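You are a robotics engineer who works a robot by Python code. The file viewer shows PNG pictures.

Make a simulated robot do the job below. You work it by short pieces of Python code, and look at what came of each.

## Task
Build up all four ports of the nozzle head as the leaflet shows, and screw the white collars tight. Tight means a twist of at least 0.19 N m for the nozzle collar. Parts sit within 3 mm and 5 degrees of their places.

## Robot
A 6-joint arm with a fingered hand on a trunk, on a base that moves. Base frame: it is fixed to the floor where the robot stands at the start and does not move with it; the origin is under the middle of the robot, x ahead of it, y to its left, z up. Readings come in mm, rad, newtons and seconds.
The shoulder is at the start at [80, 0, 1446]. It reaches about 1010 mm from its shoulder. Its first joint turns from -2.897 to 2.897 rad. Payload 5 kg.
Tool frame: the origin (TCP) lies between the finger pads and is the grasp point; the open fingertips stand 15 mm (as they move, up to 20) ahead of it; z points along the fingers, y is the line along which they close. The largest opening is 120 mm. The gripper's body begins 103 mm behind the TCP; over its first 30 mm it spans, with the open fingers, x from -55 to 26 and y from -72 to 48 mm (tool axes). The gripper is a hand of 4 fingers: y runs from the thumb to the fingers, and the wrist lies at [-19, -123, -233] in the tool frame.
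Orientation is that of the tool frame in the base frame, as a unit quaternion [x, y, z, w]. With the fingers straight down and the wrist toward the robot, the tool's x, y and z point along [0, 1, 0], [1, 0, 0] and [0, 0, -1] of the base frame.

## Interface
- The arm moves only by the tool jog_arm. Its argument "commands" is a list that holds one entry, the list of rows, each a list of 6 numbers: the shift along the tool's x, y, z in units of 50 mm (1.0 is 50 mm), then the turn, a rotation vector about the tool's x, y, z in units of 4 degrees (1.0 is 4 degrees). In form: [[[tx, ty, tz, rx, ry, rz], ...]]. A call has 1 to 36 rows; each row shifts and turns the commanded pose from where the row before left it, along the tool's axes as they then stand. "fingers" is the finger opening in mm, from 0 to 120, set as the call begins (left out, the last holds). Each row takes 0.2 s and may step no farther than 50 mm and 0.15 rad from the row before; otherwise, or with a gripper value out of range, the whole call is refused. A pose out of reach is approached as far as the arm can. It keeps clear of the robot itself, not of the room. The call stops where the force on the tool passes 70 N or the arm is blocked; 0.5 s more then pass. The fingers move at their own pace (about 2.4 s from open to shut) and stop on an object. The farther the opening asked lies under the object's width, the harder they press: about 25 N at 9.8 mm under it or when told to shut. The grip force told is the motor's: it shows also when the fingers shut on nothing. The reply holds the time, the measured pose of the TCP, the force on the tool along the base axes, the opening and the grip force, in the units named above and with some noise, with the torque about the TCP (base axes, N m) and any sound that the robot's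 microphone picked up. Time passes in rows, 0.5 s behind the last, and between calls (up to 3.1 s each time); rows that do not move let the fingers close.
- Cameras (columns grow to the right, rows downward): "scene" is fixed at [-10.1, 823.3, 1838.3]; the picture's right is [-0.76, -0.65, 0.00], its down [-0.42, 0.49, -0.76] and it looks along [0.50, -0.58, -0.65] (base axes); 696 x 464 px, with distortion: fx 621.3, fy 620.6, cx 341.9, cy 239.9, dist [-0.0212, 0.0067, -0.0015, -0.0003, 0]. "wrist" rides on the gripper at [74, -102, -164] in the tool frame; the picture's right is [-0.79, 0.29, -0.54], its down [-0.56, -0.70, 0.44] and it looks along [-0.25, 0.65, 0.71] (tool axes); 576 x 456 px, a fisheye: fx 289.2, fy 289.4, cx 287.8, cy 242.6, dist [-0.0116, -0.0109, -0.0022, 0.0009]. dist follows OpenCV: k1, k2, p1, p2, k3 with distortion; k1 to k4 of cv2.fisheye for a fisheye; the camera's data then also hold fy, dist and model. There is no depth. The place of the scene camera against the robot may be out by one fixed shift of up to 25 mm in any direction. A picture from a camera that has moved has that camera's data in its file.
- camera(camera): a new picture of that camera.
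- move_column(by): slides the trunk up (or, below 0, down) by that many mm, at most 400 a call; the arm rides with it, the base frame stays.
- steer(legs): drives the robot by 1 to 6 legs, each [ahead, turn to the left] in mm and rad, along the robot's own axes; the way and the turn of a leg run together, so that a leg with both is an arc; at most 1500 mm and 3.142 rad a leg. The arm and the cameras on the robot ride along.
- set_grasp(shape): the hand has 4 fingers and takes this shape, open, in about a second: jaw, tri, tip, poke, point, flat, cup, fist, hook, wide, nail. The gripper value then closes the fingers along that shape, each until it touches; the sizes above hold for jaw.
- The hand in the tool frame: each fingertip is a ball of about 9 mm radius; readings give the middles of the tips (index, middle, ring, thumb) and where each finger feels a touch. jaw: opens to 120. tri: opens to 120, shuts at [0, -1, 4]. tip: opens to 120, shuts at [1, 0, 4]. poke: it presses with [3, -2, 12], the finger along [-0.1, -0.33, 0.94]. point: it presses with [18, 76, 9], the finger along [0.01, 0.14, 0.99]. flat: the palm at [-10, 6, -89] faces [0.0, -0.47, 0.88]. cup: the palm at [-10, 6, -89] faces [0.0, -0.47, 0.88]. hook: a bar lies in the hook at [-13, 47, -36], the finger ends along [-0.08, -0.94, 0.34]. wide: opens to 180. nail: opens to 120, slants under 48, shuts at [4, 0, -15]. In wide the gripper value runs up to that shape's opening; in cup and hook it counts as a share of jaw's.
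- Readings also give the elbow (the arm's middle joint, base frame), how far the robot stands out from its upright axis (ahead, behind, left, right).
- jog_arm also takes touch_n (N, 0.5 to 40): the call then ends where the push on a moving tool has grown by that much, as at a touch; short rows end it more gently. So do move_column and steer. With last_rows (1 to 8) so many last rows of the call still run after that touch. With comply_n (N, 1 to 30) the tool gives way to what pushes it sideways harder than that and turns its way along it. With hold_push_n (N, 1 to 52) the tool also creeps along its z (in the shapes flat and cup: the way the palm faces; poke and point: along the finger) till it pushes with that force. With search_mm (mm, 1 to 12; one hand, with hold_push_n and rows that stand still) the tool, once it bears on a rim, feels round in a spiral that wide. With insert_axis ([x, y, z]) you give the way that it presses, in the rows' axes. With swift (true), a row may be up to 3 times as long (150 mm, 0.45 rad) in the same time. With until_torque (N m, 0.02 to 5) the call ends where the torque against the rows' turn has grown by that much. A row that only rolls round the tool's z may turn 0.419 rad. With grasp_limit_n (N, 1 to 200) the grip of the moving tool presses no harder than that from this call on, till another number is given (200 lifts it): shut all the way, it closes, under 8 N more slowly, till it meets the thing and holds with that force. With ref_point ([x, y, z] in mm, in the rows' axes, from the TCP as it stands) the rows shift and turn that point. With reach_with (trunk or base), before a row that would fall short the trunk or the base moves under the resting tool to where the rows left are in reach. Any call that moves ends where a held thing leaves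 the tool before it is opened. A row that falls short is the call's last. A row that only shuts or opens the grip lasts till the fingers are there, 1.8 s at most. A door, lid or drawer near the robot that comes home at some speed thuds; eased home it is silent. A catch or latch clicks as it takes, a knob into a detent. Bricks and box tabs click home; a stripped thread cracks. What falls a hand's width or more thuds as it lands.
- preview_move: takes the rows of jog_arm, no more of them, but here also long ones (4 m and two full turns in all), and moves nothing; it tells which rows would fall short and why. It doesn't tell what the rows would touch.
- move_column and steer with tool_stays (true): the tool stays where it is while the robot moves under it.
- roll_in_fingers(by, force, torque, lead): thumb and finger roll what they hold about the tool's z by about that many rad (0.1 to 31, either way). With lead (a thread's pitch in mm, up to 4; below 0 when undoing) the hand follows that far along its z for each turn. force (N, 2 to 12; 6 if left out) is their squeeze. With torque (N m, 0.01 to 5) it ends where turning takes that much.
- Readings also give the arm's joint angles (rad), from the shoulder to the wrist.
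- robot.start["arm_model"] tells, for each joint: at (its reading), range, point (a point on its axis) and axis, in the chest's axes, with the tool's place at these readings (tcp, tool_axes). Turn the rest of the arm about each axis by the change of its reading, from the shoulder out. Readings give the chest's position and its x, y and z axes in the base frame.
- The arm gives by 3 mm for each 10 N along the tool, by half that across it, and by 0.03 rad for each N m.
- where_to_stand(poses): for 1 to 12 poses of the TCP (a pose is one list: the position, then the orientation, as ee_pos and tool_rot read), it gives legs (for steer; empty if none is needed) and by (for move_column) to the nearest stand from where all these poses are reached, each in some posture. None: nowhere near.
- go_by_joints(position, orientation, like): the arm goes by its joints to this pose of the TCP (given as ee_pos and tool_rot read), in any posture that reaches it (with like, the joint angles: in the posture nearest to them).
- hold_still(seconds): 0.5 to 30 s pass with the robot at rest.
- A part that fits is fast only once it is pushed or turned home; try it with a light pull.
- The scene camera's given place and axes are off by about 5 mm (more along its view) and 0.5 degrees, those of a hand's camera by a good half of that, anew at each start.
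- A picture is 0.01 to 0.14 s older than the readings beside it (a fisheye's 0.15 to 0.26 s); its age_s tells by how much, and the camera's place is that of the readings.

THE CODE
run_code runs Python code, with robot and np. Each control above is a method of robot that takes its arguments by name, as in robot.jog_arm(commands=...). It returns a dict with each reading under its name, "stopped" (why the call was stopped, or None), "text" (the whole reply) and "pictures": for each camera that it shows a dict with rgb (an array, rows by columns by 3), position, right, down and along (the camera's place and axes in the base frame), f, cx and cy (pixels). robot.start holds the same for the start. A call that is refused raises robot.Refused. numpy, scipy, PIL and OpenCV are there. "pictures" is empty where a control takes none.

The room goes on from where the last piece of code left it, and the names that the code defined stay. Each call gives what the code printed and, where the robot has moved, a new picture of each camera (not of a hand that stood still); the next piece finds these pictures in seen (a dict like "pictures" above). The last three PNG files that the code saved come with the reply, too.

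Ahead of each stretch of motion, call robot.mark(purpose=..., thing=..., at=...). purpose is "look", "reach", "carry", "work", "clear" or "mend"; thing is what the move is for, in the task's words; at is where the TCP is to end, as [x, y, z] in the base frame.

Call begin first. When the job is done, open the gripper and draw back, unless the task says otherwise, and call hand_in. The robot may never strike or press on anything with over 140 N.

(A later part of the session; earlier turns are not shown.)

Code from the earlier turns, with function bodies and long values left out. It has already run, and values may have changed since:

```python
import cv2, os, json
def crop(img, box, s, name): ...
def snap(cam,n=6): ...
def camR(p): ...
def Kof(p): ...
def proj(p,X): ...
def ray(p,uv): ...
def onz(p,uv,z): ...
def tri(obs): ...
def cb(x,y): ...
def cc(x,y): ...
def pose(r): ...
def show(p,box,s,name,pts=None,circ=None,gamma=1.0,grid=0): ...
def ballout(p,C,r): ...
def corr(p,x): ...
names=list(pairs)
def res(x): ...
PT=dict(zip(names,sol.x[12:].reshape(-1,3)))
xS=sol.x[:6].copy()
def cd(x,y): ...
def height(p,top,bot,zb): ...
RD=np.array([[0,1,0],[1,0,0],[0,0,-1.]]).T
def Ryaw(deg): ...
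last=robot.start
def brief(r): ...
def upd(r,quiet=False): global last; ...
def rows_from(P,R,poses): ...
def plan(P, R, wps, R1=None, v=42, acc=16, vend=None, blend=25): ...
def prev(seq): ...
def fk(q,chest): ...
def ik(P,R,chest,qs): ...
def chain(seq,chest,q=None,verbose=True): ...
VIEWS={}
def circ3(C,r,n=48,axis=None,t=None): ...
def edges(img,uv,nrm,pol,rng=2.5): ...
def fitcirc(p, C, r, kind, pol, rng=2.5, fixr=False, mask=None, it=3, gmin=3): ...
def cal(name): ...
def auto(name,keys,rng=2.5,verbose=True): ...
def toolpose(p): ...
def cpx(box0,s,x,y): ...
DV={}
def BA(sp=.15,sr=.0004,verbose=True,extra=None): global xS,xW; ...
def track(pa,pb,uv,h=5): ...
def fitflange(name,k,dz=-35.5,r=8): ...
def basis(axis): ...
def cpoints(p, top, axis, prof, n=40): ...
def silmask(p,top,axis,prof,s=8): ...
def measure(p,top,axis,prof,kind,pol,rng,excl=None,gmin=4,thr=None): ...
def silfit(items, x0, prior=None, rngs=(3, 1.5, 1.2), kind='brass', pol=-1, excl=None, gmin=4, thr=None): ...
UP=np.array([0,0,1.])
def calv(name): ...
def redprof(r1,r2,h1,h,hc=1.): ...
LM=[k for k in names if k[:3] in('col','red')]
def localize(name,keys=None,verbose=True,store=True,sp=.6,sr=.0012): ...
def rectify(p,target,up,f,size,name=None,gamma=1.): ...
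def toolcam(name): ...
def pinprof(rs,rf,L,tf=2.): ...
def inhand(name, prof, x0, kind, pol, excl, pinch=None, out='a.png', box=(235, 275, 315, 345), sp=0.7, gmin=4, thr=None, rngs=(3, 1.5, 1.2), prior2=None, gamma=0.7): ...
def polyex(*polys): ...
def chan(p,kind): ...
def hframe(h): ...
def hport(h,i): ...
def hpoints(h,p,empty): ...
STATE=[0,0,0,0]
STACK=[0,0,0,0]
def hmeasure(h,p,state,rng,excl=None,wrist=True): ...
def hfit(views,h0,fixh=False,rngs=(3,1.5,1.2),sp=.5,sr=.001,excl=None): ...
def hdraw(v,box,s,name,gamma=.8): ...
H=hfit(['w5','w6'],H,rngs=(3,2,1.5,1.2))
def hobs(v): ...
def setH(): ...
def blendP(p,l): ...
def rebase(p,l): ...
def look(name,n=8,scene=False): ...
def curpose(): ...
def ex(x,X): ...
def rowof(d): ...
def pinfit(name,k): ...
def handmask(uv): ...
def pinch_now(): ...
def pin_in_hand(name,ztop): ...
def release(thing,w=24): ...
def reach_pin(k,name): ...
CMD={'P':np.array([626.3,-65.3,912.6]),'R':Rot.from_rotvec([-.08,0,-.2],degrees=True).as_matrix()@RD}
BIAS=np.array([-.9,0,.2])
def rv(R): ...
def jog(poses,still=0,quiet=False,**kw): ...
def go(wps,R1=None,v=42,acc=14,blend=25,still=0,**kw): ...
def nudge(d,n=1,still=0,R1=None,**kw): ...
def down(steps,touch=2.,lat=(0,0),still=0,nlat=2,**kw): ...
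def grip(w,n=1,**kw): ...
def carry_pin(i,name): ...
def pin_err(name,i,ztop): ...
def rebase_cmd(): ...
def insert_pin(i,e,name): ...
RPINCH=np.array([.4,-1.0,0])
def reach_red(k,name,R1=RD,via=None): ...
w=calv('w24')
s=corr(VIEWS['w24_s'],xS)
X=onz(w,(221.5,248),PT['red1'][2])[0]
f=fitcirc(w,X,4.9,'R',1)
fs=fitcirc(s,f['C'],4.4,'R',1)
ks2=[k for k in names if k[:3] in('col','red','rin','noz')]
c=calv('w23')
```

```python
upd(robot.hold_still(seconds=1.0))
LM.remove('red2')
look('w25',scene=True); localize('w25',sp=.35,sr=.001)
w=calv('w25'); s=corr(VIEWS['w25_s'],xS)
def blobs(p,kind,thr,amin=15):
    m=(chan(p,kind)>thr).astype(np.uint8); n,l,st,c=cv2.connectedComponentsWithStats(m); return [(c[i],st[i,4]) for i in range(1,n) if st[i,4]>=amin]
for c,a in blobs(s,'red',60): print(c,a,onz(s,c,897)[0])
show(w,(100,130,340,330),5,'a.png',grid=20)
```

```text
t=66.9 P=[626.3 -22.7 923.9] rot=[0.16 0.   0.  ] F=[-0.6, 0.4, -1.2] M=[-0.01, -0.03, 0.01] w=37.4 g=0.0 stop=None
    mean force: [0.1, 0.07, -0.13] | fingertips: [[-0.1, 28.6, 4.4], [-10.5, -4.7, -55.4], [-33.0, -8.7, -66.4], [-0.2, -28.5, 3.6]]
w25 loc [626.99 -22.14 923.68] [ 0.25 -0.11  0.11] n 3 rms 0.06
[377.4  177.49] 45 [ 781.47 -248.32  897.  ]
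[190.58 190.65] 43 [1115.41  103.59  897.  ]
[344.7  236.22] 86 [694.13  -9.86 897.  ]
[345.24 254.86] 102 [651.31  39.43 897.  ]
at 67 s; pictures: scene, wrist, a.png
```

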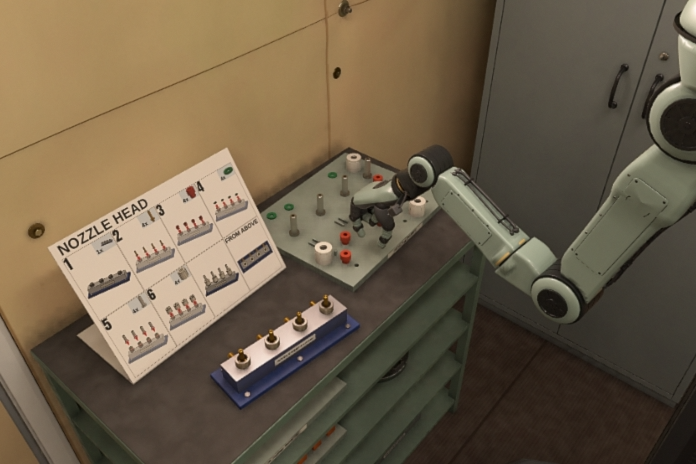

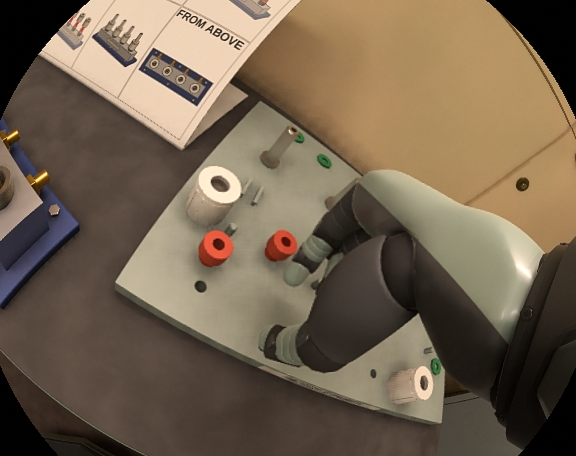

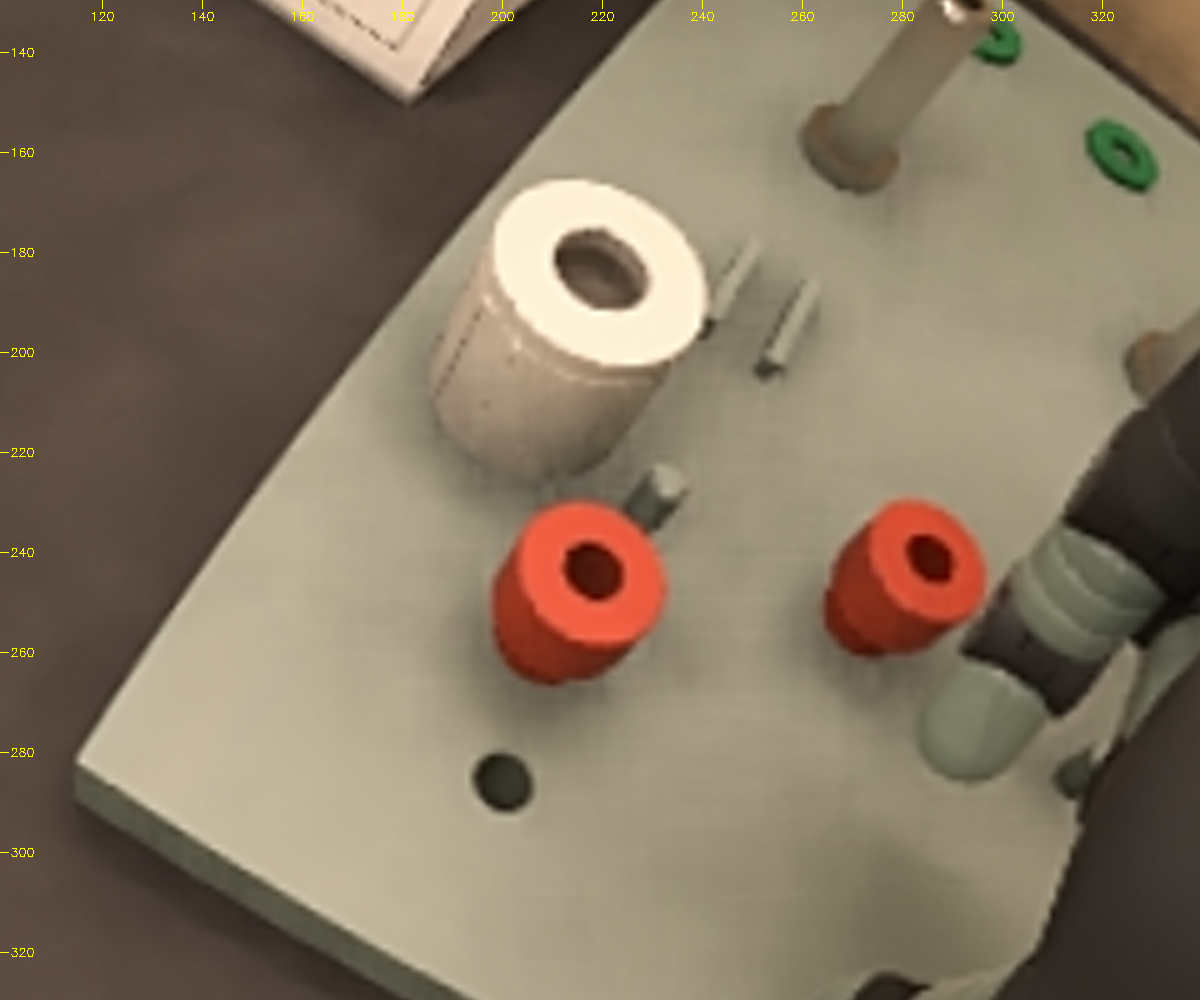

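```python
f=fitcirc(w,[649.7,41.2,PT['red1'][2]],4.9,'R',1); print(f); PT['red2b']=f['C']
R1=Ryaw(-25); tg=PT['red2b']-R1@(RPINCH+[0,0,-1.5])
robot.mark(purpose='reach',thing='red piece',at=[float(v) for v in tg])
rebase_cmd()
go([tg+[0,0,30],tg],R1,still=3,blend=14,v=20,acc=9)
look('w26'); P,R=localize('w26',sp=.8,sr=.001); print('red in tool',R.T@(PT['red2b']-P), DV['w26'])
f=fitcirc(calv('w26'),PT['red2b'],4.9,'R',1); print(f,R.T@(f['C']-P))
show(calv('w26'),(225,255,335,355),9,'a.png',pts=proj(calv('w26'),PT['red2b']),grid=10,gamma=.8)
```

```text
{'C': array([649.98,  40.99, 905.12]), 'r': np.float64(4.999617660428658), 'uv': array([218.26, 243.77]), 'rms': np.float64(0.12105657790356986), 'n': 48}
t=69.0 P=[649.6  38.2 903.6] rot=[  0.     0.33 -25.16] F=[-0.5, -0.8, 0.1] M=[0.0, 0.01, -0.02] w=37.4 g=0.0 stop=None
    mean force: [-0.08, -0.28, -0.07] | fingertips: [[-0.1, 28.6, 4.4], [-10.5, -4.7, -55.4], [-33.0, -8.7, -66.4], [-0.2, -28.5, 3.6]] | joints allow a turn about the tool's z of: [1.396, -2.967]
    pose [649.8   39.27 903.76] [ -0.08   0.27 -25.06] minus cmd [-1.82 -0.93  0.35]
w26 loc [649.81  39.59 903.59] [ -0.08   0.27 -25.05] n 1 rms 0.00
red in tool [ 1.34 -0.44 -1.53] [-0.34  0.   -0.03 -0.   -0.   -0.  ]
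{'C': array([650.11,  41.05, 905.12]), 'r': np.float64(5.0572558345795136), 'uv': array([286.63, 301.8 ]), 'rms': np.float64(0.17236121830501852), 'n': 48} [ 1.45 -0.35 -1.53]
at 69 s; pictures: scene, wrist, a.png
```

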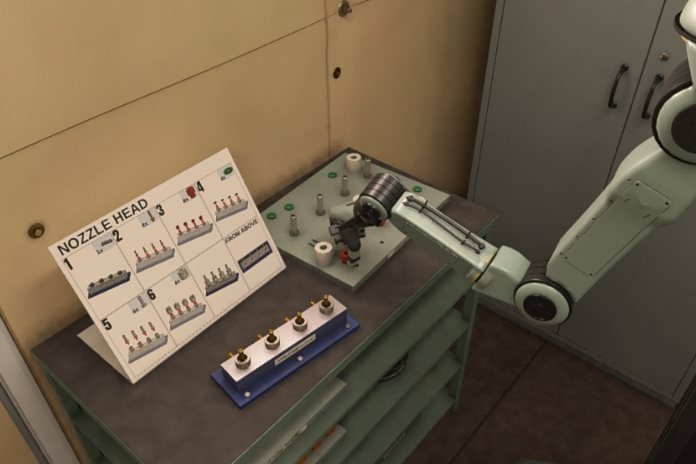

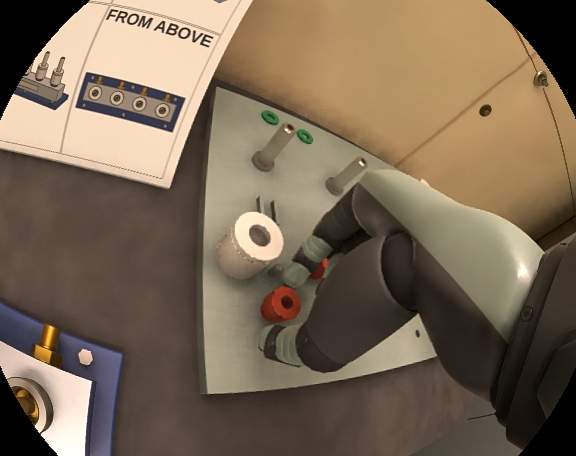

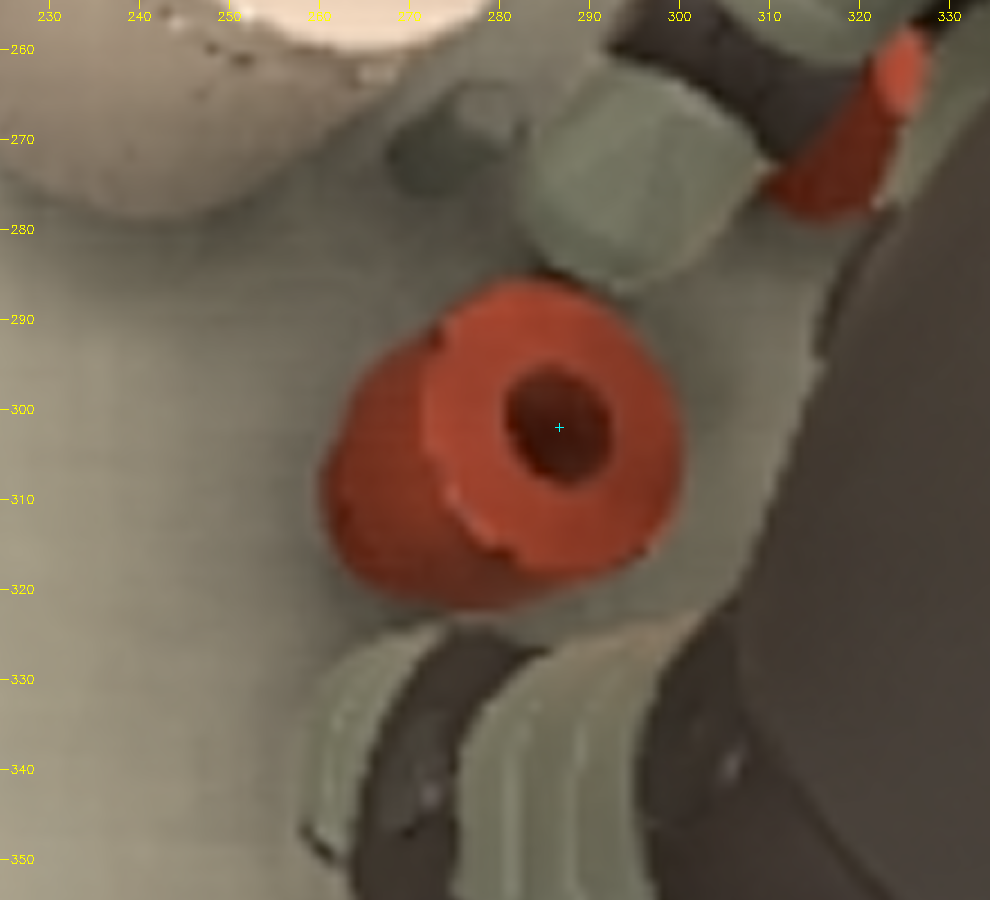

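```python
c=calv('w26'); C=f['C']
xr,info=silfit([(c,lambda x:(C,UP,redprof(*x)))],[12.2,8.8,15,24.5],kind='red',prior=lambda x:np.array([(x[1]-8.9)*2,(x[3]-24.6)*.5]),rngs=(2,1.2,1.2)); print(xr,info['rms'],info['n'])
RED=redprof(*xr)
P,R=curpose()
nudge(R@np.array([.9,.4,0]),n=1,still=5,fingers=0,grasp_limit_n=6)
look('w27'); P,R=localize('w27',sp=.5,sr=.001); print(R.T@(PT['red2b']-P))
show(calv('w27'),(235,265,325,345),10,'a.png',grid=10,gamma=.8,circ=[silmask(calv('w27'),C,UP,RED)[1],proj(calv('w27'),circ3(C,5))])
```

```text
[12.19  8.77 14.31 24.39] 0.2017507454285155 80
t=71.3 P=[649.8  40.5 902. ] rot=[  0.16   0.33 -25.  ] F=[-1.5, -0.1, -0.6] M=[0.01, 0.01, -0.03] w=19.5 g=5.9 stop=None
    mean force: [-0.21, 0.1, -0.05] | fingertips: [[1.4, 17.7, 4.5], [-11.9, -3.0, -68.8], [-33.0, -6.5, -77.4], [-0.2, -20.0, 2.8]] | touch: [[1.7, 10.3, 4.1], -, -, [-1.6, -12.8, 2.8]] | joints allow a turn about the tool's z of: [1.396, -2.967]
    pose [650.62  40.05 903.57] [ -0.06   0.41 -25.15] minus cmd [-1.74 -0.8   0.16]
w27 loc [650.44  40.46 903.21] [ -0.05   0.42 -25.15] n 1 rms 0.01
[ 0.28 -0.65 -1.91]
at 71 s; pictures: scene, wrist, a.png
```

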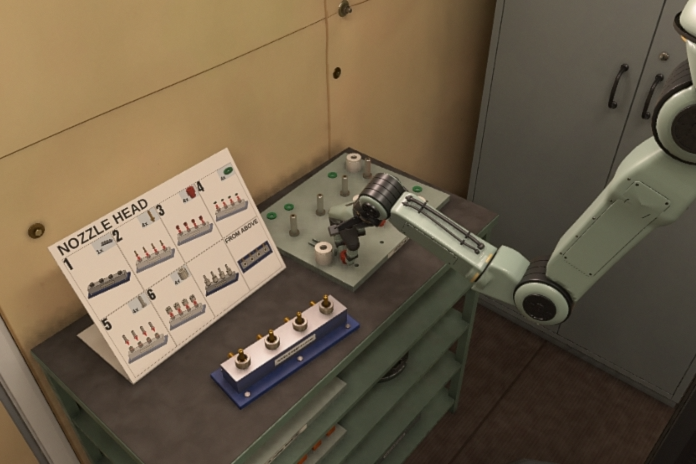

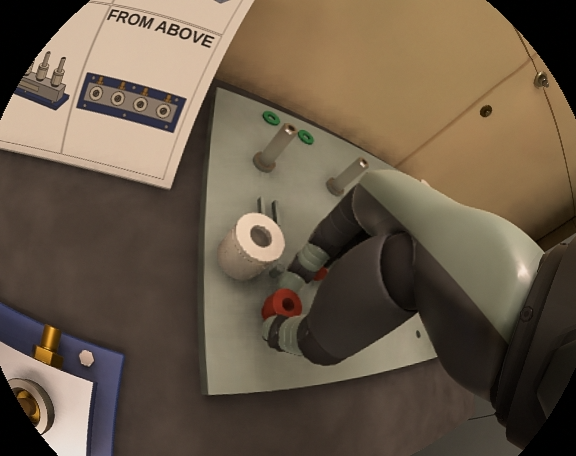

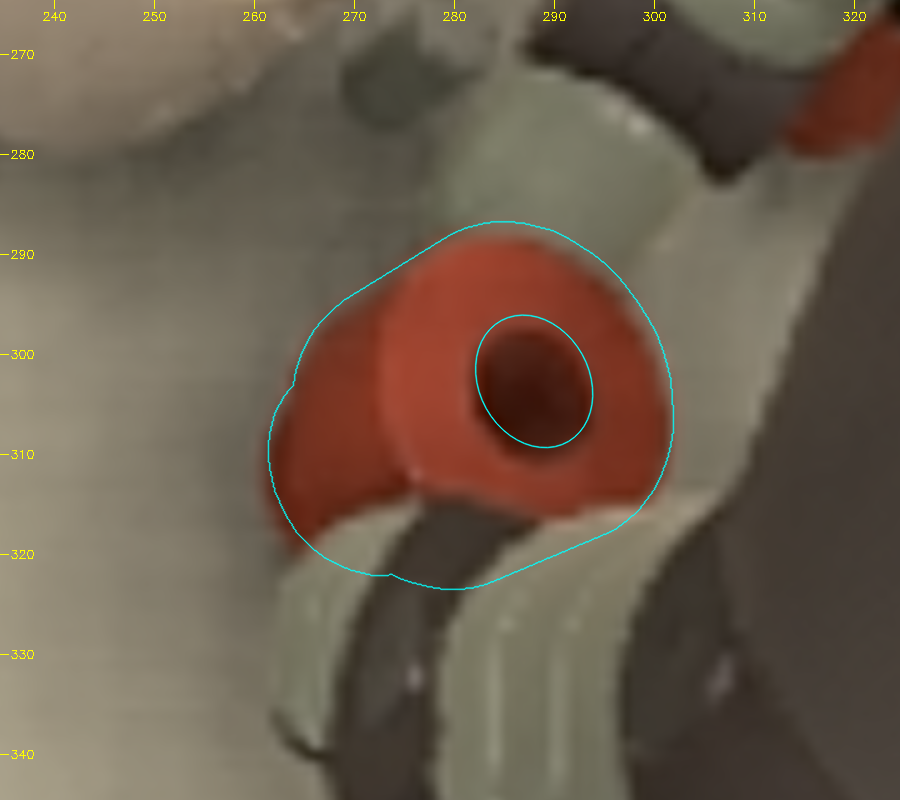

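```python
def thumbex(y0):
    return polyex([(258,y0+9),(265,y0+3),(275,y0-2),(290,y0-1),(304,y0-3),(330,y0-15),(330,370),(258,370)])
def red_in_hand(name,ztop,out='a.png',y0=314):
    c=toolcam(name); pc=pinch_now()
    f=fitcirc(c,[0,-1.5,ztop],5.0,'R',1,rng=3); print('pinch',pc,'hole',f['C'],'r %.2f rms %.2f'%(f['r'],f['rms']))
    return inhand(name,RED,np.r_[f['C'],0,0],'red',-1,thumbex(y0),pinch=pc,sp=1.,thr=15,out=out,box=(235,270,320,345),rngs=(2.5,1.5,1.2),
        prior2=lambda x:list((proj(c,x[:3])[0]-f['uv'])/.15)+[(x[2]-ztop)/.5])
def carry_red(i,name,ztop,R1=RD,via=None):
    tg=hport(H,i)+[0,-.6,21.5+8]-R1@np.array([.2,-1.8,ztop+24.4]); robot.mark(purpose='carry',thing='red piece',at=[float(v) for v in tg-[0,0,39]])
    rebase_cmd(); P=CMD['P']+BIAS
    go([np.r_[P[:2],995]]+(via or [])+[tg+[0,0,24],tg],R1,still=3,blend=30)
    look(name,scene=True); hfit([name],H,fixh=True,sp=.35)
    x,bot,d,_=red_in_hand(name,ztop); P,R=toolpose(corr(VIEWS[name],DV[name])); e=P+R@bot-hport(H,i)-[0,0,21.5]
    print('bottom - stem top',e,'lean in base',np.degrees((R@d)[:2]))
    s=corr(VIEWS[name+'_s'],xS); u=proj(s,hport(H,i))[0]
    show(s,(u[0]-30,u[1]-45,u[0]+30,u[1]+15),14,'c.png',grid=10,gamma=.7,circ=[silmask(s,P+R@x[:3],-R@d,RED)[1]])
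    return e,x,bot,d
r=red_in_hand('w27',-1.9,out='b.png')
e,x,bot,d=carry_red(3,'w28',-1.9)
```

```text
pinch [ 0.32 -1.2   3.55] hole [ 0.21 -1.66 -1.9 ] r 5.07 rms 0.15
w27 top [ 0.24 -1.65 -1.88] bottom [ 0.23 -1.85 22.51] lean deg [-0.02 -0.47] rms 0.25 n 46
t=74.8 P=[598.8 401.8 975.8] rot=[ 0.24 -0.24 -0.16] F=[0.3, 0.6, 0.6] M=[-0.03, 0.02, -0.01] w=19.6 g=5.4 stop=None
    mean force: [0.04, 0.15, -0.47] | fingertips: [[1.4, 17.7, 4.5], [-11.9, -3.0, -68.8], [-33.2, -5.0, -77.6], [1.2, -20.8, 3.0]] | touch: [[1.6, 11.2, 5.1], -, -, [-0.1, -12.3, 3.2]] | joints allow a turn about the tool's z of: [1.396, -2.443]
    pose [597.87 403.06 976.24] [ 0.09 -0.22 -0.16] minus cmd [ 0.43 -1.01 -2.27]
w28 pose [598.18 403.36 976.37] [ 0.09 -0.24 -0.11] d [-0.09 -0.28  0.  ] n 197 med 0.13
pinch [ 1.02 -1.05  3.95] hole [ 0.43 -1.19 -1.9 ] r 5.11 rms 0.12
w28 top [ 0.49 -1.17 -1.94] bottom [ 1.04 -1.87 22.43] lean deg [ 1.28 -1.65] rms 0.36 n 48
bottom - stem top [ 1.68 -0.44  5.72] lean in base [-1.4   1.37]
at 75 s; pictures: scene, wrist, b.png, a.png, c.png
```

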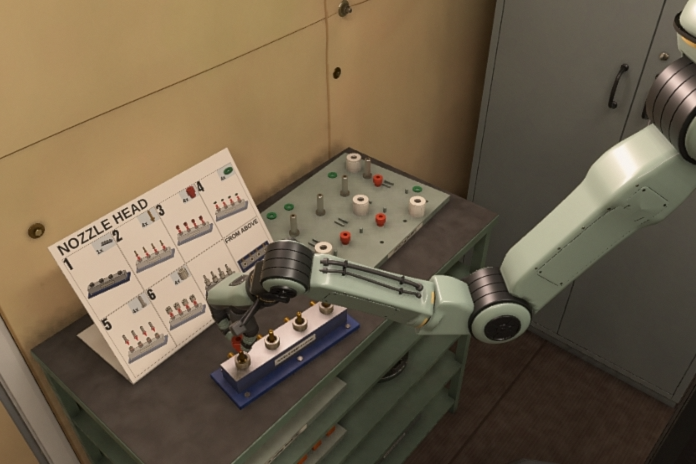

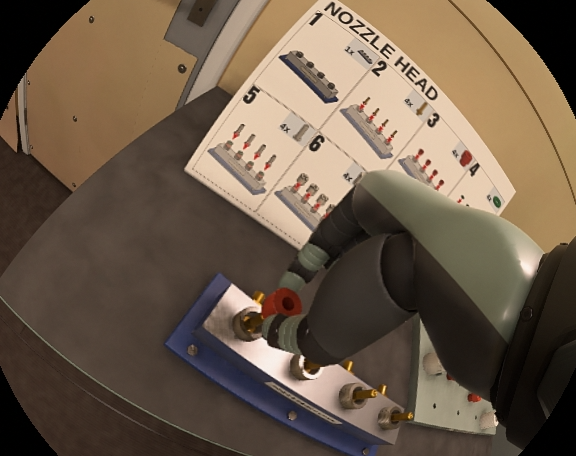

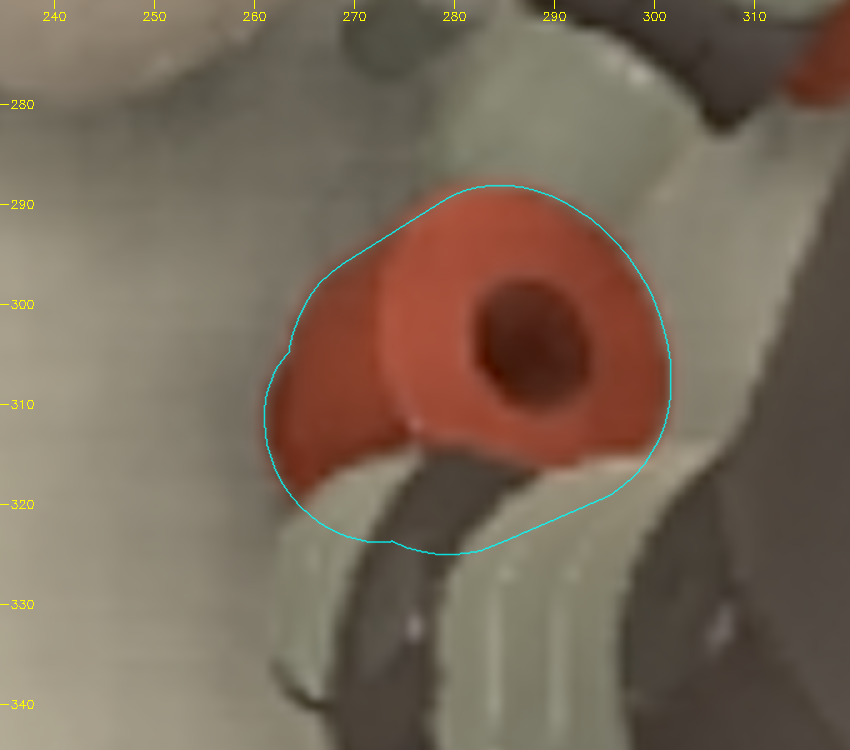

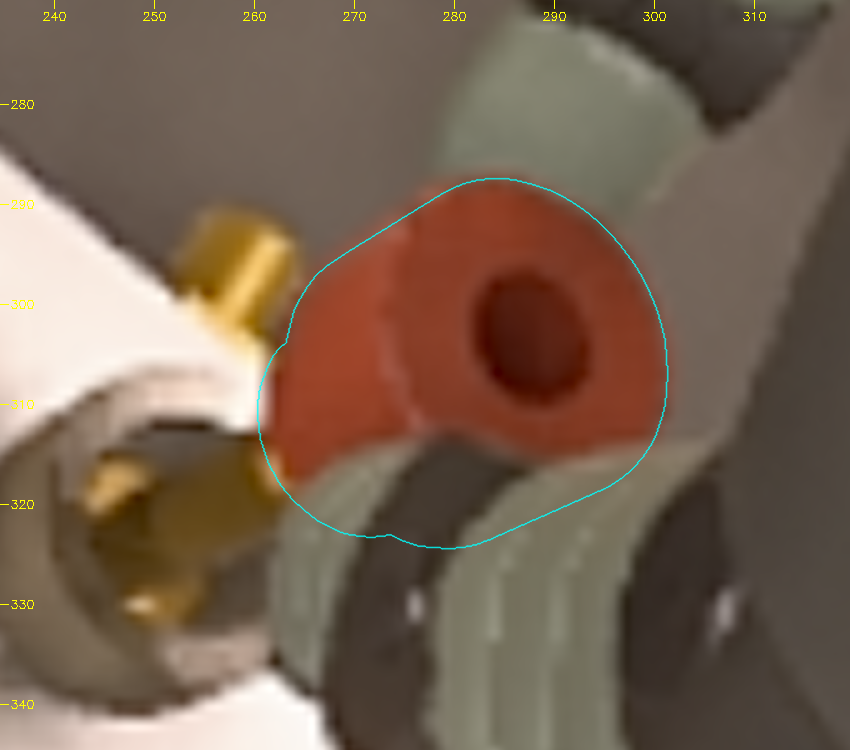

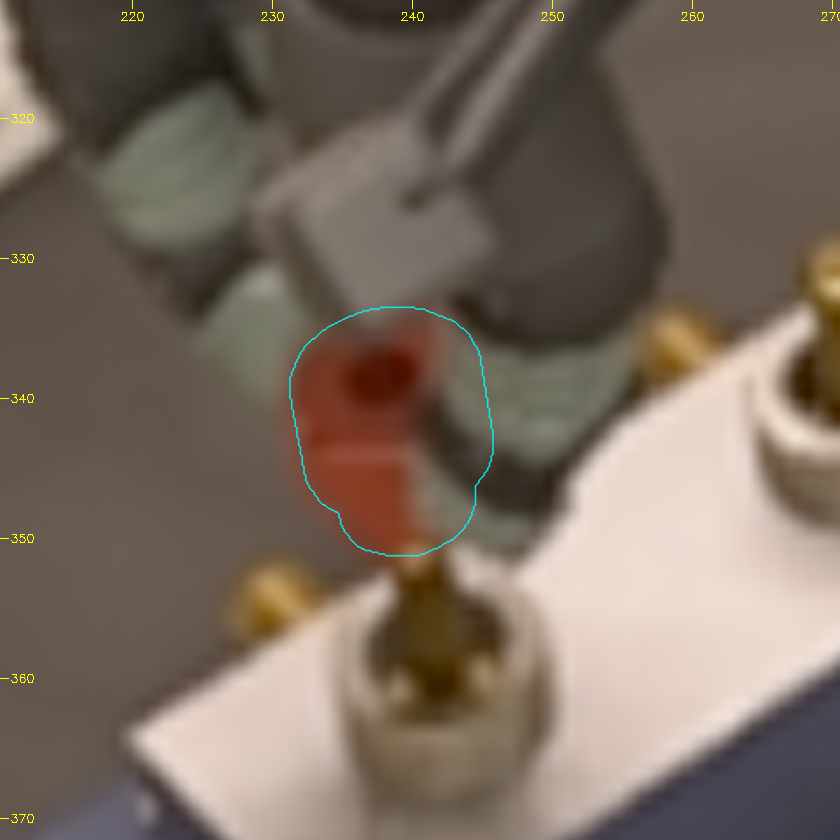

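```python
def insert_red(i,lat,h,name,ztop,touch=2.):
    # h: height of the red's bottom over the stem top
    n=int(np.ceil((h+1)/1.5)); steps=[1.5]*n; rest=h+31.5-1.5*n
    m=int((rest-3)//3); steps+=[3.]*m+[1.5]*int(np.ceil((rest-3*m+3)/1.5))
    rebase_cmd(); down(steps,touch=touch,lat=lat)
    look(name); hfit([name],H,fixh=True,sp=.35)
    x,bot,d,_=red_in_hand(name,ztop); P,R=toolpose(corr(VIEWS[name],DV[name])); print('top - rim',P+R@x[:3]-hport(H,i),'bottom - rim',P+R@bot-hport(H,i))
insert_red(3,(-1.6,.2),5.7,'w29',-1.9)
```

```text
t=78.1 P=[595.6 404.4 949.8] rot=[ 0.24 -0.24 -0.16] F=[0.1, -0.2, -0.2] M=[0.04, -0.01, -0.01] w=19.6 g=5.8 stop=stopped in row 14: the force on the tool changed by as much as was asked; the commanded pose now lies on the row's line, as far along as the tool got
    fingertips: [[1.4, 17.7, 4.5], [-11.9, -3.0, -68.8], [-33.2, -5.0, -77.6], [0.5, -20.1, 2.2]] | touch: [[2.2, 11.7, 4.8], -, -, [-0.9, -13.7, 2.9]] | joints allow a turn about the tool's z of: [1.222, -2.269] | stopped in row 14: the force on the tool changed by as much as was asked; the commanded pose now lies on the row's line, as far along as the tool got
    pose [595.53 404.48 950.08] [ 0.03 -0.18 -0.22] minus cmd [-1.19  1.22  0.2 ]
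w29 pose [595.79 405.92 949.5 ] [ 0.11 -0.3  -0.1 ] d [-1.36 -0.18  0.2 ] n 161 med 0.09
pinch [ 0.8 -1.1  3.6] hole [ 0.2  -0.23 -1.9 ] r 4.71 rms 0.61
w29 top [ 0.22 -0.26 -1.91] bottom [-0.8  -2.07 22.39] lean deg [-2.4  -4.26] rms 0.46 n 43
top - rim [ 0.79  1.26 24.69] bottom - rim [-0.89  0.3   0.38]
at 78 s; pictures: scene, wrist, a.png
```

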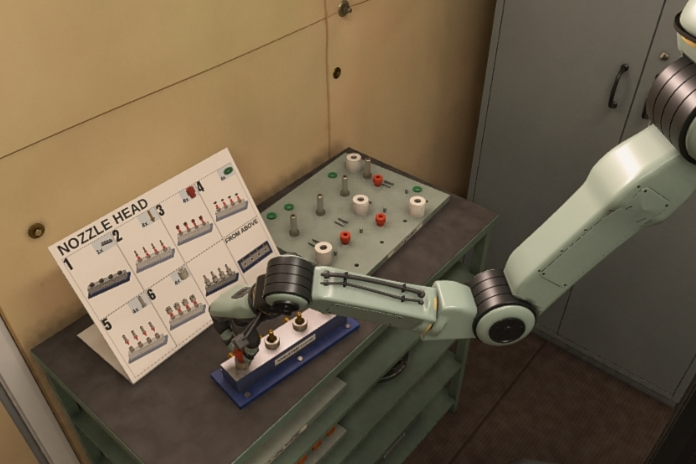

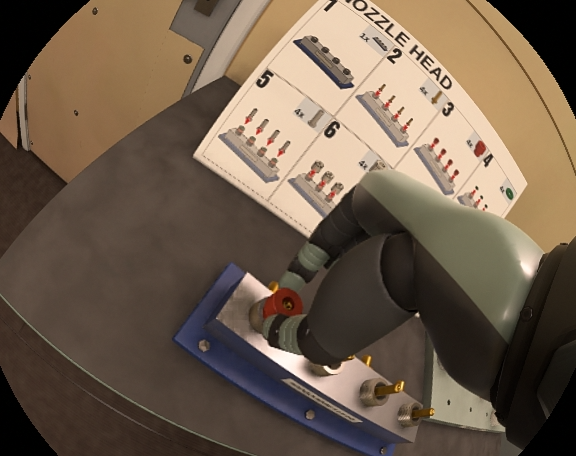

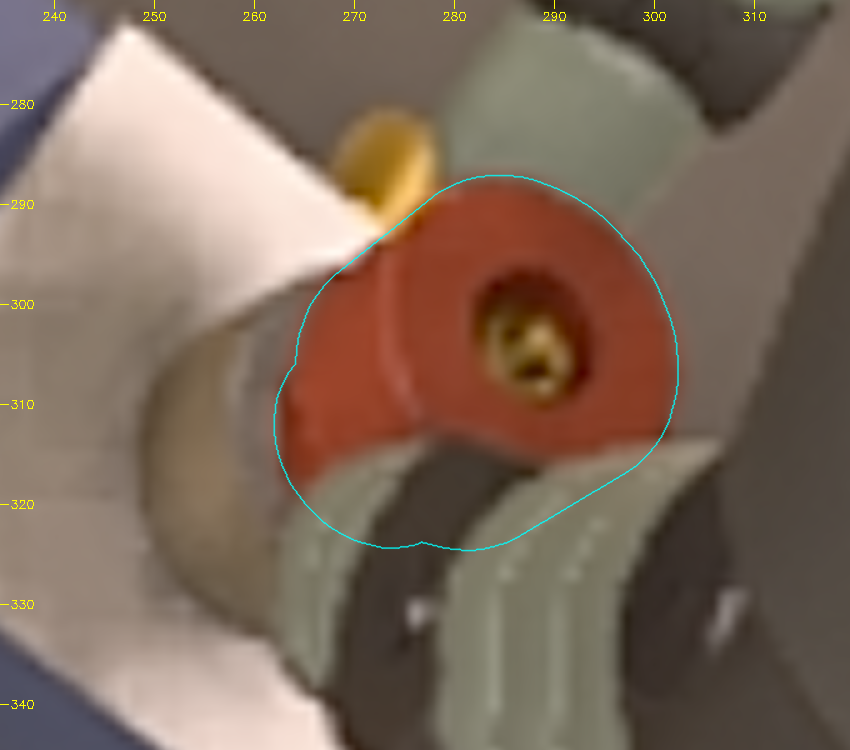

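```python
down([0.3,.7]+[1.5]*8,touch=4,lat=(0.1,-1.4))
look('w30'); hfit(['w30'],H,fixh=True,sp=.35)
P,R=toolpose(corr(VIEWS['w30'],DV['w30'])); print('TCP - rim',P-hport(H,3))
show(calv('w30'),(235,270,320,345),10,'a.png',grid=10,gamma=.7)
```

```text
t=81.0 P=[595.6 404.1 939.3] rot=[ 0.24 -0.24 -0.16] F=[2.1, 1.9, 1.8] M=[0.03, 0.03, -0.01] w=17.6 g=5.6 stop=stopped in row 10: the force on the tool changed by as much as was asked; the commanded pose now lies on the row's line, as far along as the tool got
    fingertips: [[0.0, 17.3, 5.1], [-11.9, -3.0, -68.8], [-33.2, -5.0, -77.6], [-0.2, -21.1, 2.6]] | touch: [[1.6, 11.1, 5.6], -, -, [0.4, -13.1, 2.6]] | joints allow a turn about the tool's z of: [1.222, -2.269] | stopped in row 10: the force on the tool changed by as much as was asked; the commanded pose now lies on the row's line, as far along as the tool got
    pose [594.92 404.23 939.35] [ 0.11 -0.24 -0.26] minus cmd [-1.9   2.37  0.2 ]
w30 pose [595.48 404.31 938.67] [ 0.13 -0.24 -0.18] d [-0.13  0.04  0.8 ] n 154 med 0.14
TCP - rim [ 0.75 -0.56 11.96]
at 81 s; pictures: scene, wrist, a.png
```

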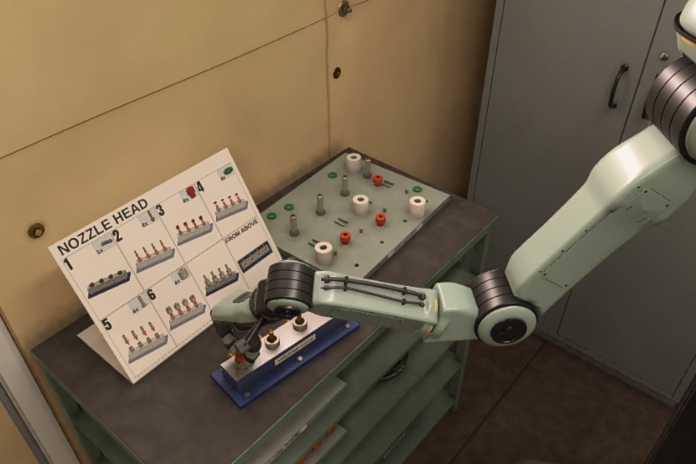

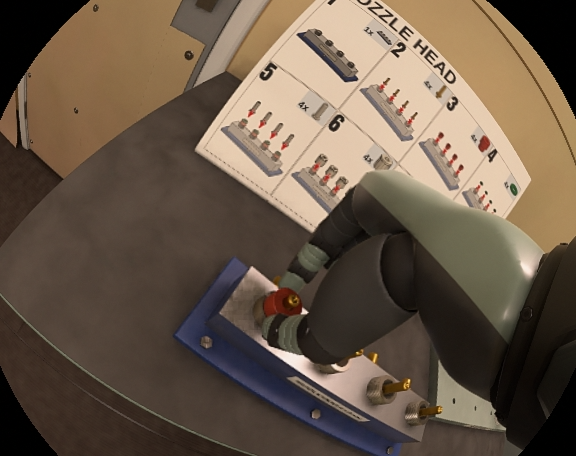

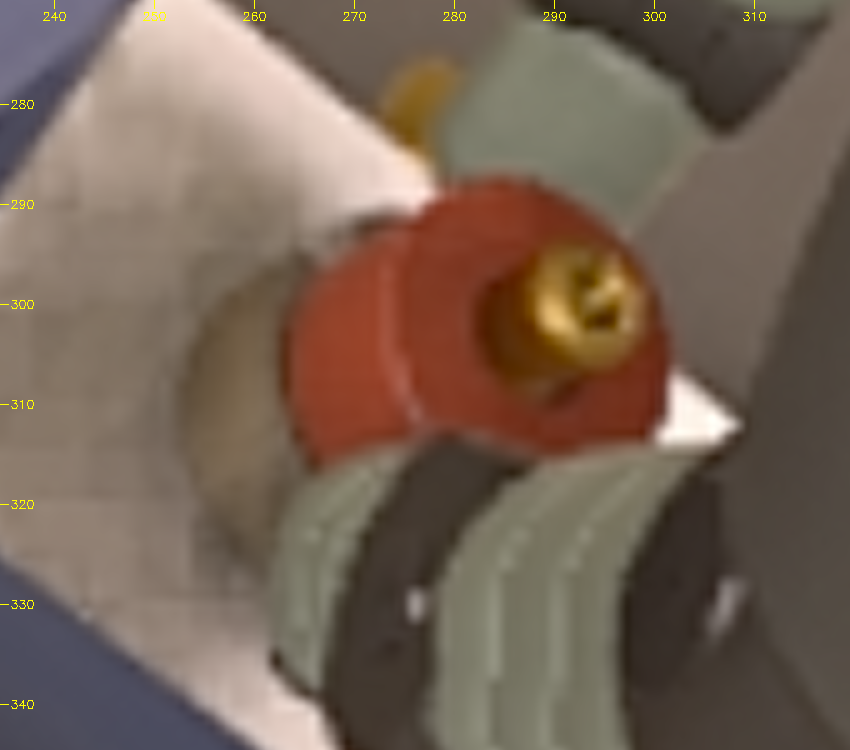

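```python
release('red piece',w=38); STATE[3]=2
look('w31'); hfit(['w31'],H,fixh=True,sp=.35); c=calv('w31')
show(c,(235,270,320,345),10,'c.png',grid=10,gamma=.7,circ=[proj(c,circ3(hport(H,3)+[0,0,14.3],12.2)),proj(c,circ3(hport(H,3)+[0,0,21.5],4))])
def reach_red(k,name,R1=RD,via=None):
    tg=PT[k]-R1@(RPINCH+[0,0,-1.5]); robot.mark(purpose='reach',thing='red piece',at=[float(v) for v in tg])
    rebase_cmd(); P=CMD['P']+BIAS
    go([P+[0,0,44]]+(via or [])+[tg+[0,0,70],tg+[0,0,20]],R1,still=3,blend=26,acc=13)
    look(name,scene=True); P,R=localize(name,sp=.35,sr=.001); f=fitcirc(calv(name),PT[k],5,'R',1); print(f); print('red in tool',R.T@(f['C']-P))
    show(corr(VIEWS[name+'_s'],xS),(215,280,365,390),7,'b.png',grid=10,gamma=.8)
    show(calv(name),(215,255,335,365),8,'a.png',pts=proj(calv(name),PT[k]),grid=10,gamma=.8)
    ok=f['rms']<.3 and f['n']>36 and np.linalg.norm(f['C']-PT[k])<1.5
    return f['C']-R1@(RPINCH+[0,0,-1.5])-P,ok
RPINCH=np.array([.5,-1.2,0])
d,ok=reach_red('red1','w32'); print(d,ok)
```

```text
t=82.5 P=[595.5 403.4 936.2] rot=[ 0.24 -0.24 -0.16] F=[0.5, 0.7, 0.6] M=[0.02, 0.0, 0.05] w=39.1 g=0.1 stop=None
    mean force: [0.51, 0.29, 0.82] | fingertips: [[0.3, 27.7, 5.2], [-11.5, -4.0, -58.9], [-32.4, -7.5, -67.8], [-0.4, -29.0, 4.2]] | joints allow a turn about the tool's z of: [1.222, -2.269]
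    pose [594.37 404.16 938.2 ] [ 0.08 -0.1  -0.26] minus cmd [-2.45  2.3  -0.95]
w31 pose [594.94 404.   937.73] [ 0.06 -0.11 -0.19] d [0.03 0.04 0.72] n 148 med 0.12
t=86.2 P=[697.1 -10.7 922.9] rot=[-0.24 -0.08  0.24] F=[-0.1, 0.0, 0.1] M=[0.01, -0.03, -0.01] w=38.6 g=0.1 stop=None
    mean force: [0.23, -0.31, -0.39] | fingertips: [[0.3, 27.7, 5.2], [-11.8, -5.5, -55.7], [-33.8, -9.4, -65.5], [-0.4, -29.0, 4.2]] | joints allow a turn about the tool's z of: [2.269, -1.92]
    pose [696.89  -9.4  924.52] [-0.3  -0.1   0.17] minus cmd [ 1.96 -0.07  1.1 ]
w32 loc [697.47  -9.1  924.21] [-0.25 -0.12  0.18] n 2 rms 0.03
{'C': array([692.82,  -8.93, 905.12]), 'r': np.float64(5.0123275101350995), 'uv': array([271.82, 314.83]), 'rms': np.float64(0.15703556607957148), 'n': 48}
red in tool [ 0.27 -4.69 19.08]
[ -3.45  -0.33 -20.59] True
at 86 s; pictures: scene, wrist, c.png, b.png, a.png
```

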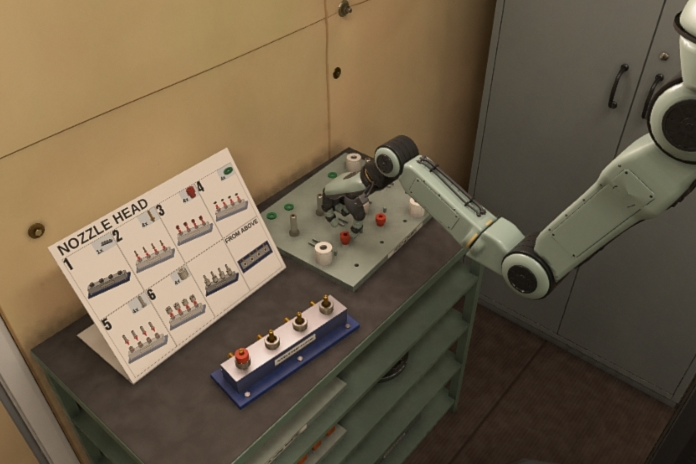

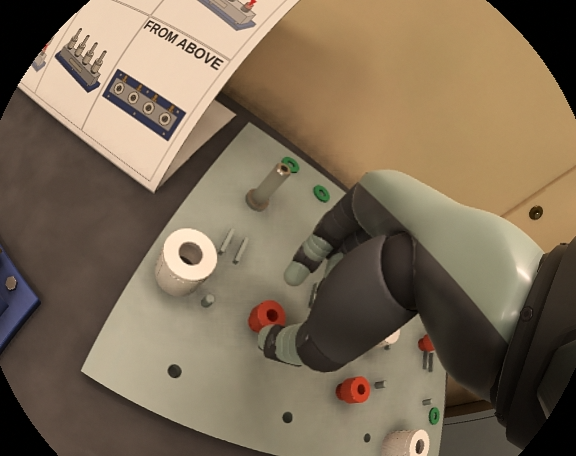

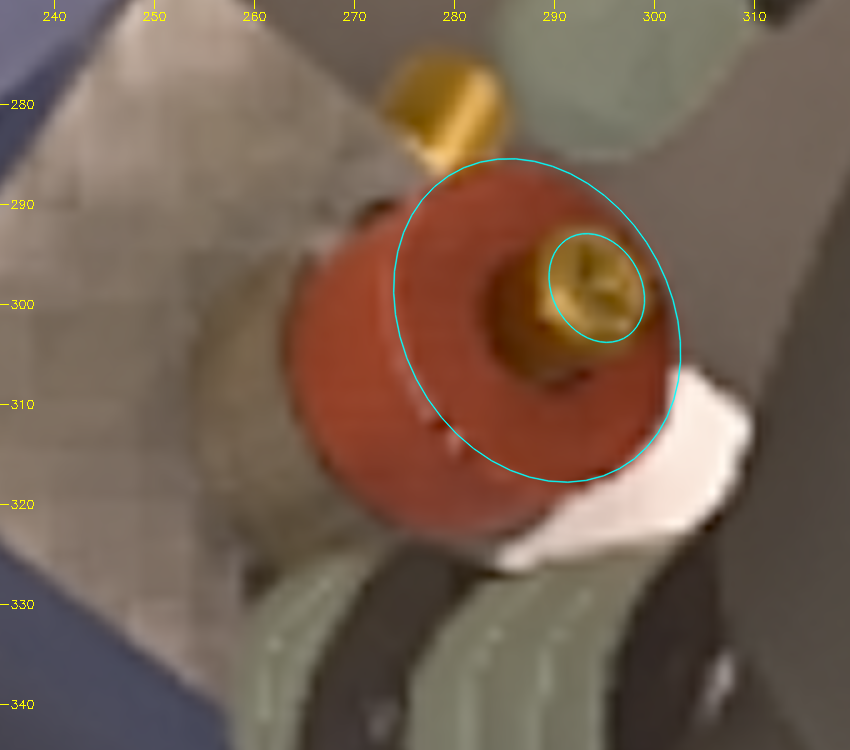

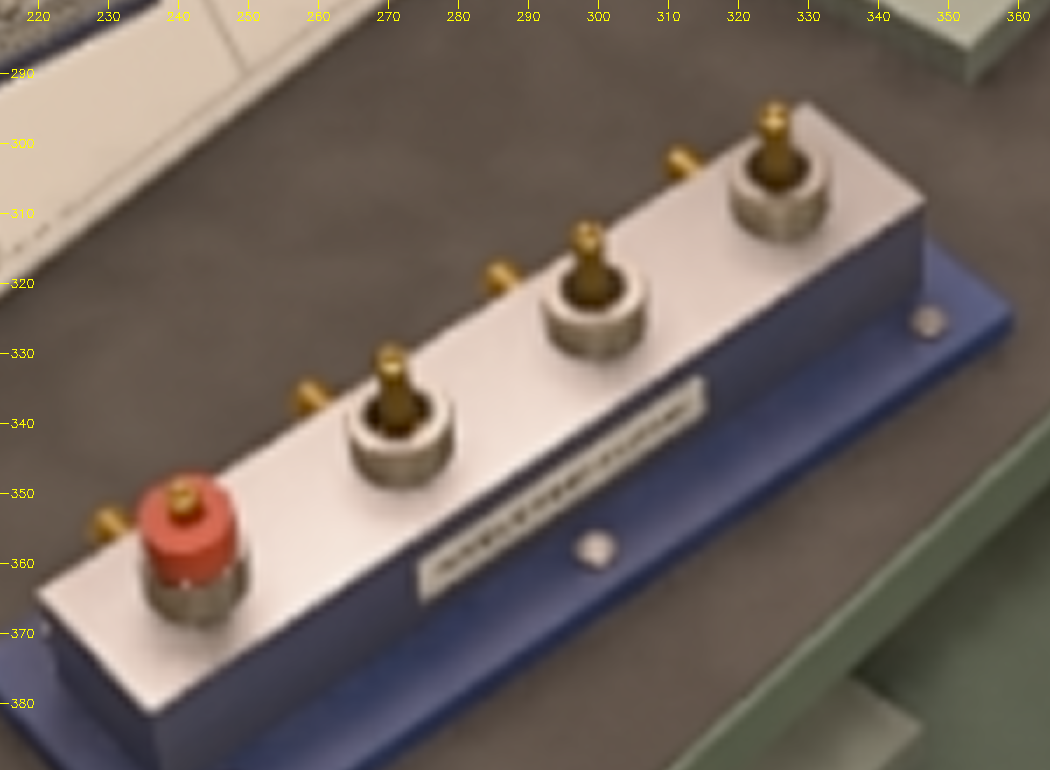

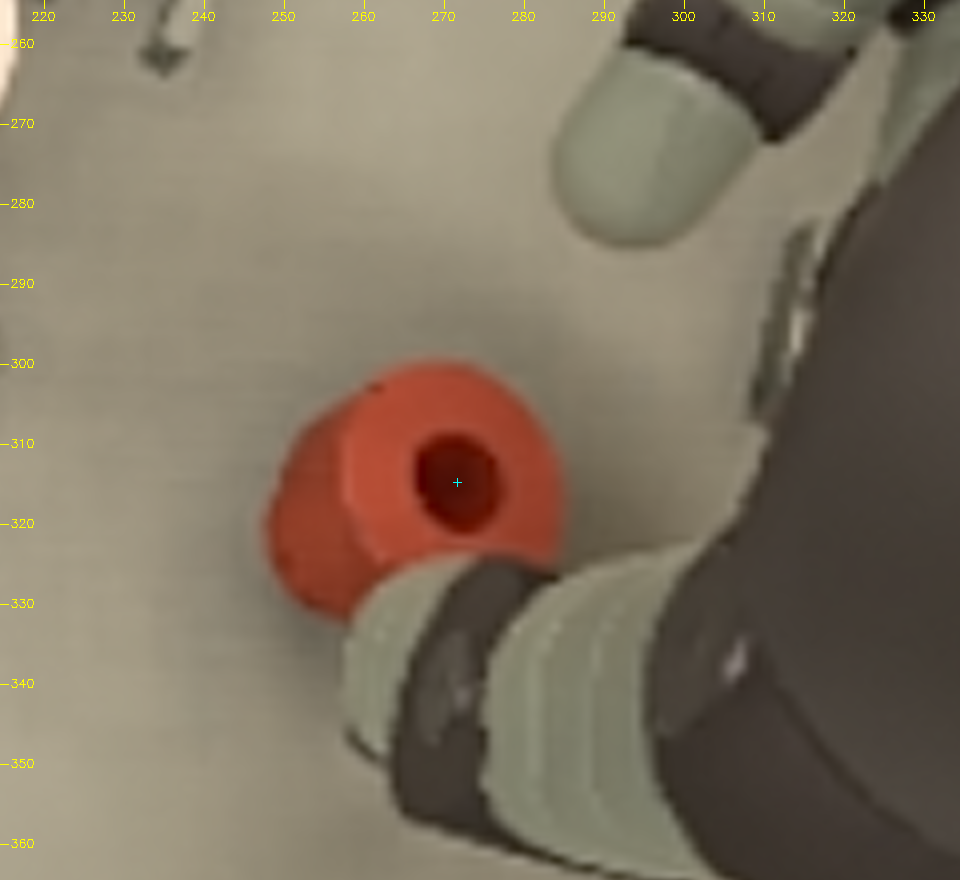

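```python
def take_red(k,d,name):
    rebase_cmd(); P=CMD['P']+BIAS; R1=CMD['R']
    go([P+[d[0],d[1],-6],P+d],None,v=10,acc=7,blend=3,still=2)
    look(name); P,R=localize(name,sp=.35,sr=.001); f=fitcirc(calv(name),PT[k],5,'R',1); e=R.T@(f['C']-P); print('red in tool',e,f['rms'])
    assert f['rms']<.3 and np.linalg.norm(e[:2]-RPINCH[:2])<2.6
    c=e-RPINCH-[0,0,-1.7]; c[2]=0 if abs(c[2])<.8 else c[2]
    nudge(R@c*.9,n=1,still=5,fingers=0,grasp_limit_n=6)
    if k in LM: LM.remove(k)
    look(name+'g'); P,R=localize(name+'g',sp=.35,sr=.001); zt=(R.T@(PT[k]-P))[2]
    assert last['gripper_force']>3 and 'touch' in last and last['width']>14
    red_in_hand(name+'g',zt,out='b.png'); return zt
zt=take_red('red1',d,'w33')
e,x,bot,dd=carry_red(2,'w34',zt)
```

```text
t=87.5 P=[693.2 -10.1 904.7] rot=[-0.24 -0.08  0.24] F=[-0.2, -1.1, -0.9] M=[0.05, -0.02, 0.03] w=38.6 g=0.1 stop=None
    mean force: [-0.19, 0.38, 0.01] | fingertips: [[0.3, 27.7, 5.2], [-11.8, -5.5, -55.7], [-33.8, -9.4, -65.5], [-0.4, -29.0, 4.2]] | joints allow a turn about the tool's z of: [2.269, -1.92]
    pose [692.82  -9.19 904.57] [-0.32 -0.07  0.19] minus cmd [-1.06  0.54  0.75]
w33 loc [693.62  -8.37 904.64] [-0.25 -0.13  0.21] n 3 rms 0.04
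red in tool [-0.4  -0.7  -0.47] 0.13522176101686748
t=89.2 P=[695.  -10.2 902.3] rot=[-0.24 -0.08  0.24] F=[0.0, -0.7, 0.2] M=[-0.01, 0.04, -0.01] w=23.1 g=5.8 stop=None
    mean force: [0.07, 0.11, 0.03] | fingertips: [[2.1, 18.6, 4.7], [-10.7, -4.1, -63.0], [-31.9, -8.9, -73.2], [-0.2, -20.0, 2.9]] | touch: [[2.6, 12.0, 4.2], -, -, [-0.9, -11.8, 3.4]] | joints allow a turn about the tool's z of: [2.094, -1.745]
    pose [694.28 -10.37 902.86] [-0.34 -0.13  0.21] minus cmd [-0.06  0.18  0.13]
w33g loc [694.72  -9.72 902.59] [-0.25 -0.16  0.22] n 3 rms 0.02
pinch [ 0.9 -0.3  3.8] hole [ 0.81  0.11 -2.53] r 4.95 rms 0.20
w33g top [ 0.81  0.12 -2.51] bottom [ 0.87 -1.06 21.85] lean deg [ 0.15 -2.78] rms 0.13 n 49
t=92.7 P=[587.  334.9 980. ] rot=[0.32 0.   0.  ] F=[-0.2, -0.5, 0.6] M=[-0.01, 0.03, 0.03] w=21.4 g=6.0 stop=None
    mean force: [0.0, 0.13, -0.17] | fingertips: [[2.1, 18.6, 4.7], [-10.5, -3.2, -69.9], [-32.9, -5.2, -77.0], [-0.2, -20.0, 2.9]] | touch: [[2.4, 11.7, 5.3], -, -, [-2.2, -12.1, 3.1]] | joints allow a turn about the tool's z of: [1.047, -2.967]
    pose [586.72 334.92 980.8 ] [ 0.37 -0.12 -0.06] minus cmd [-1.15 -1.71  2.93]
w34 pose [586.58 335.56 980.51] [ 0.36 -0.07  0.05] d [-0.54 -0.04 -0.05] n 187 med 0.13
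pinch [ 0.52 -0.45  4.  ] hole [ 0.94 -0.34 -2.53] r 5.05 rms 0.16
w34 top [ 0.95 -0.34 -2.54] bottom [ 1.36 -0.53 21.85] lean deg [ 0.95 -0.46] rms 0.22 n 48
bottom - stem top [ 0.91 -0.37 10.46] lean in base [-0.38  1.31]
at 93 s; pictures: scene, wrist, b.png, a.png, c.png
```

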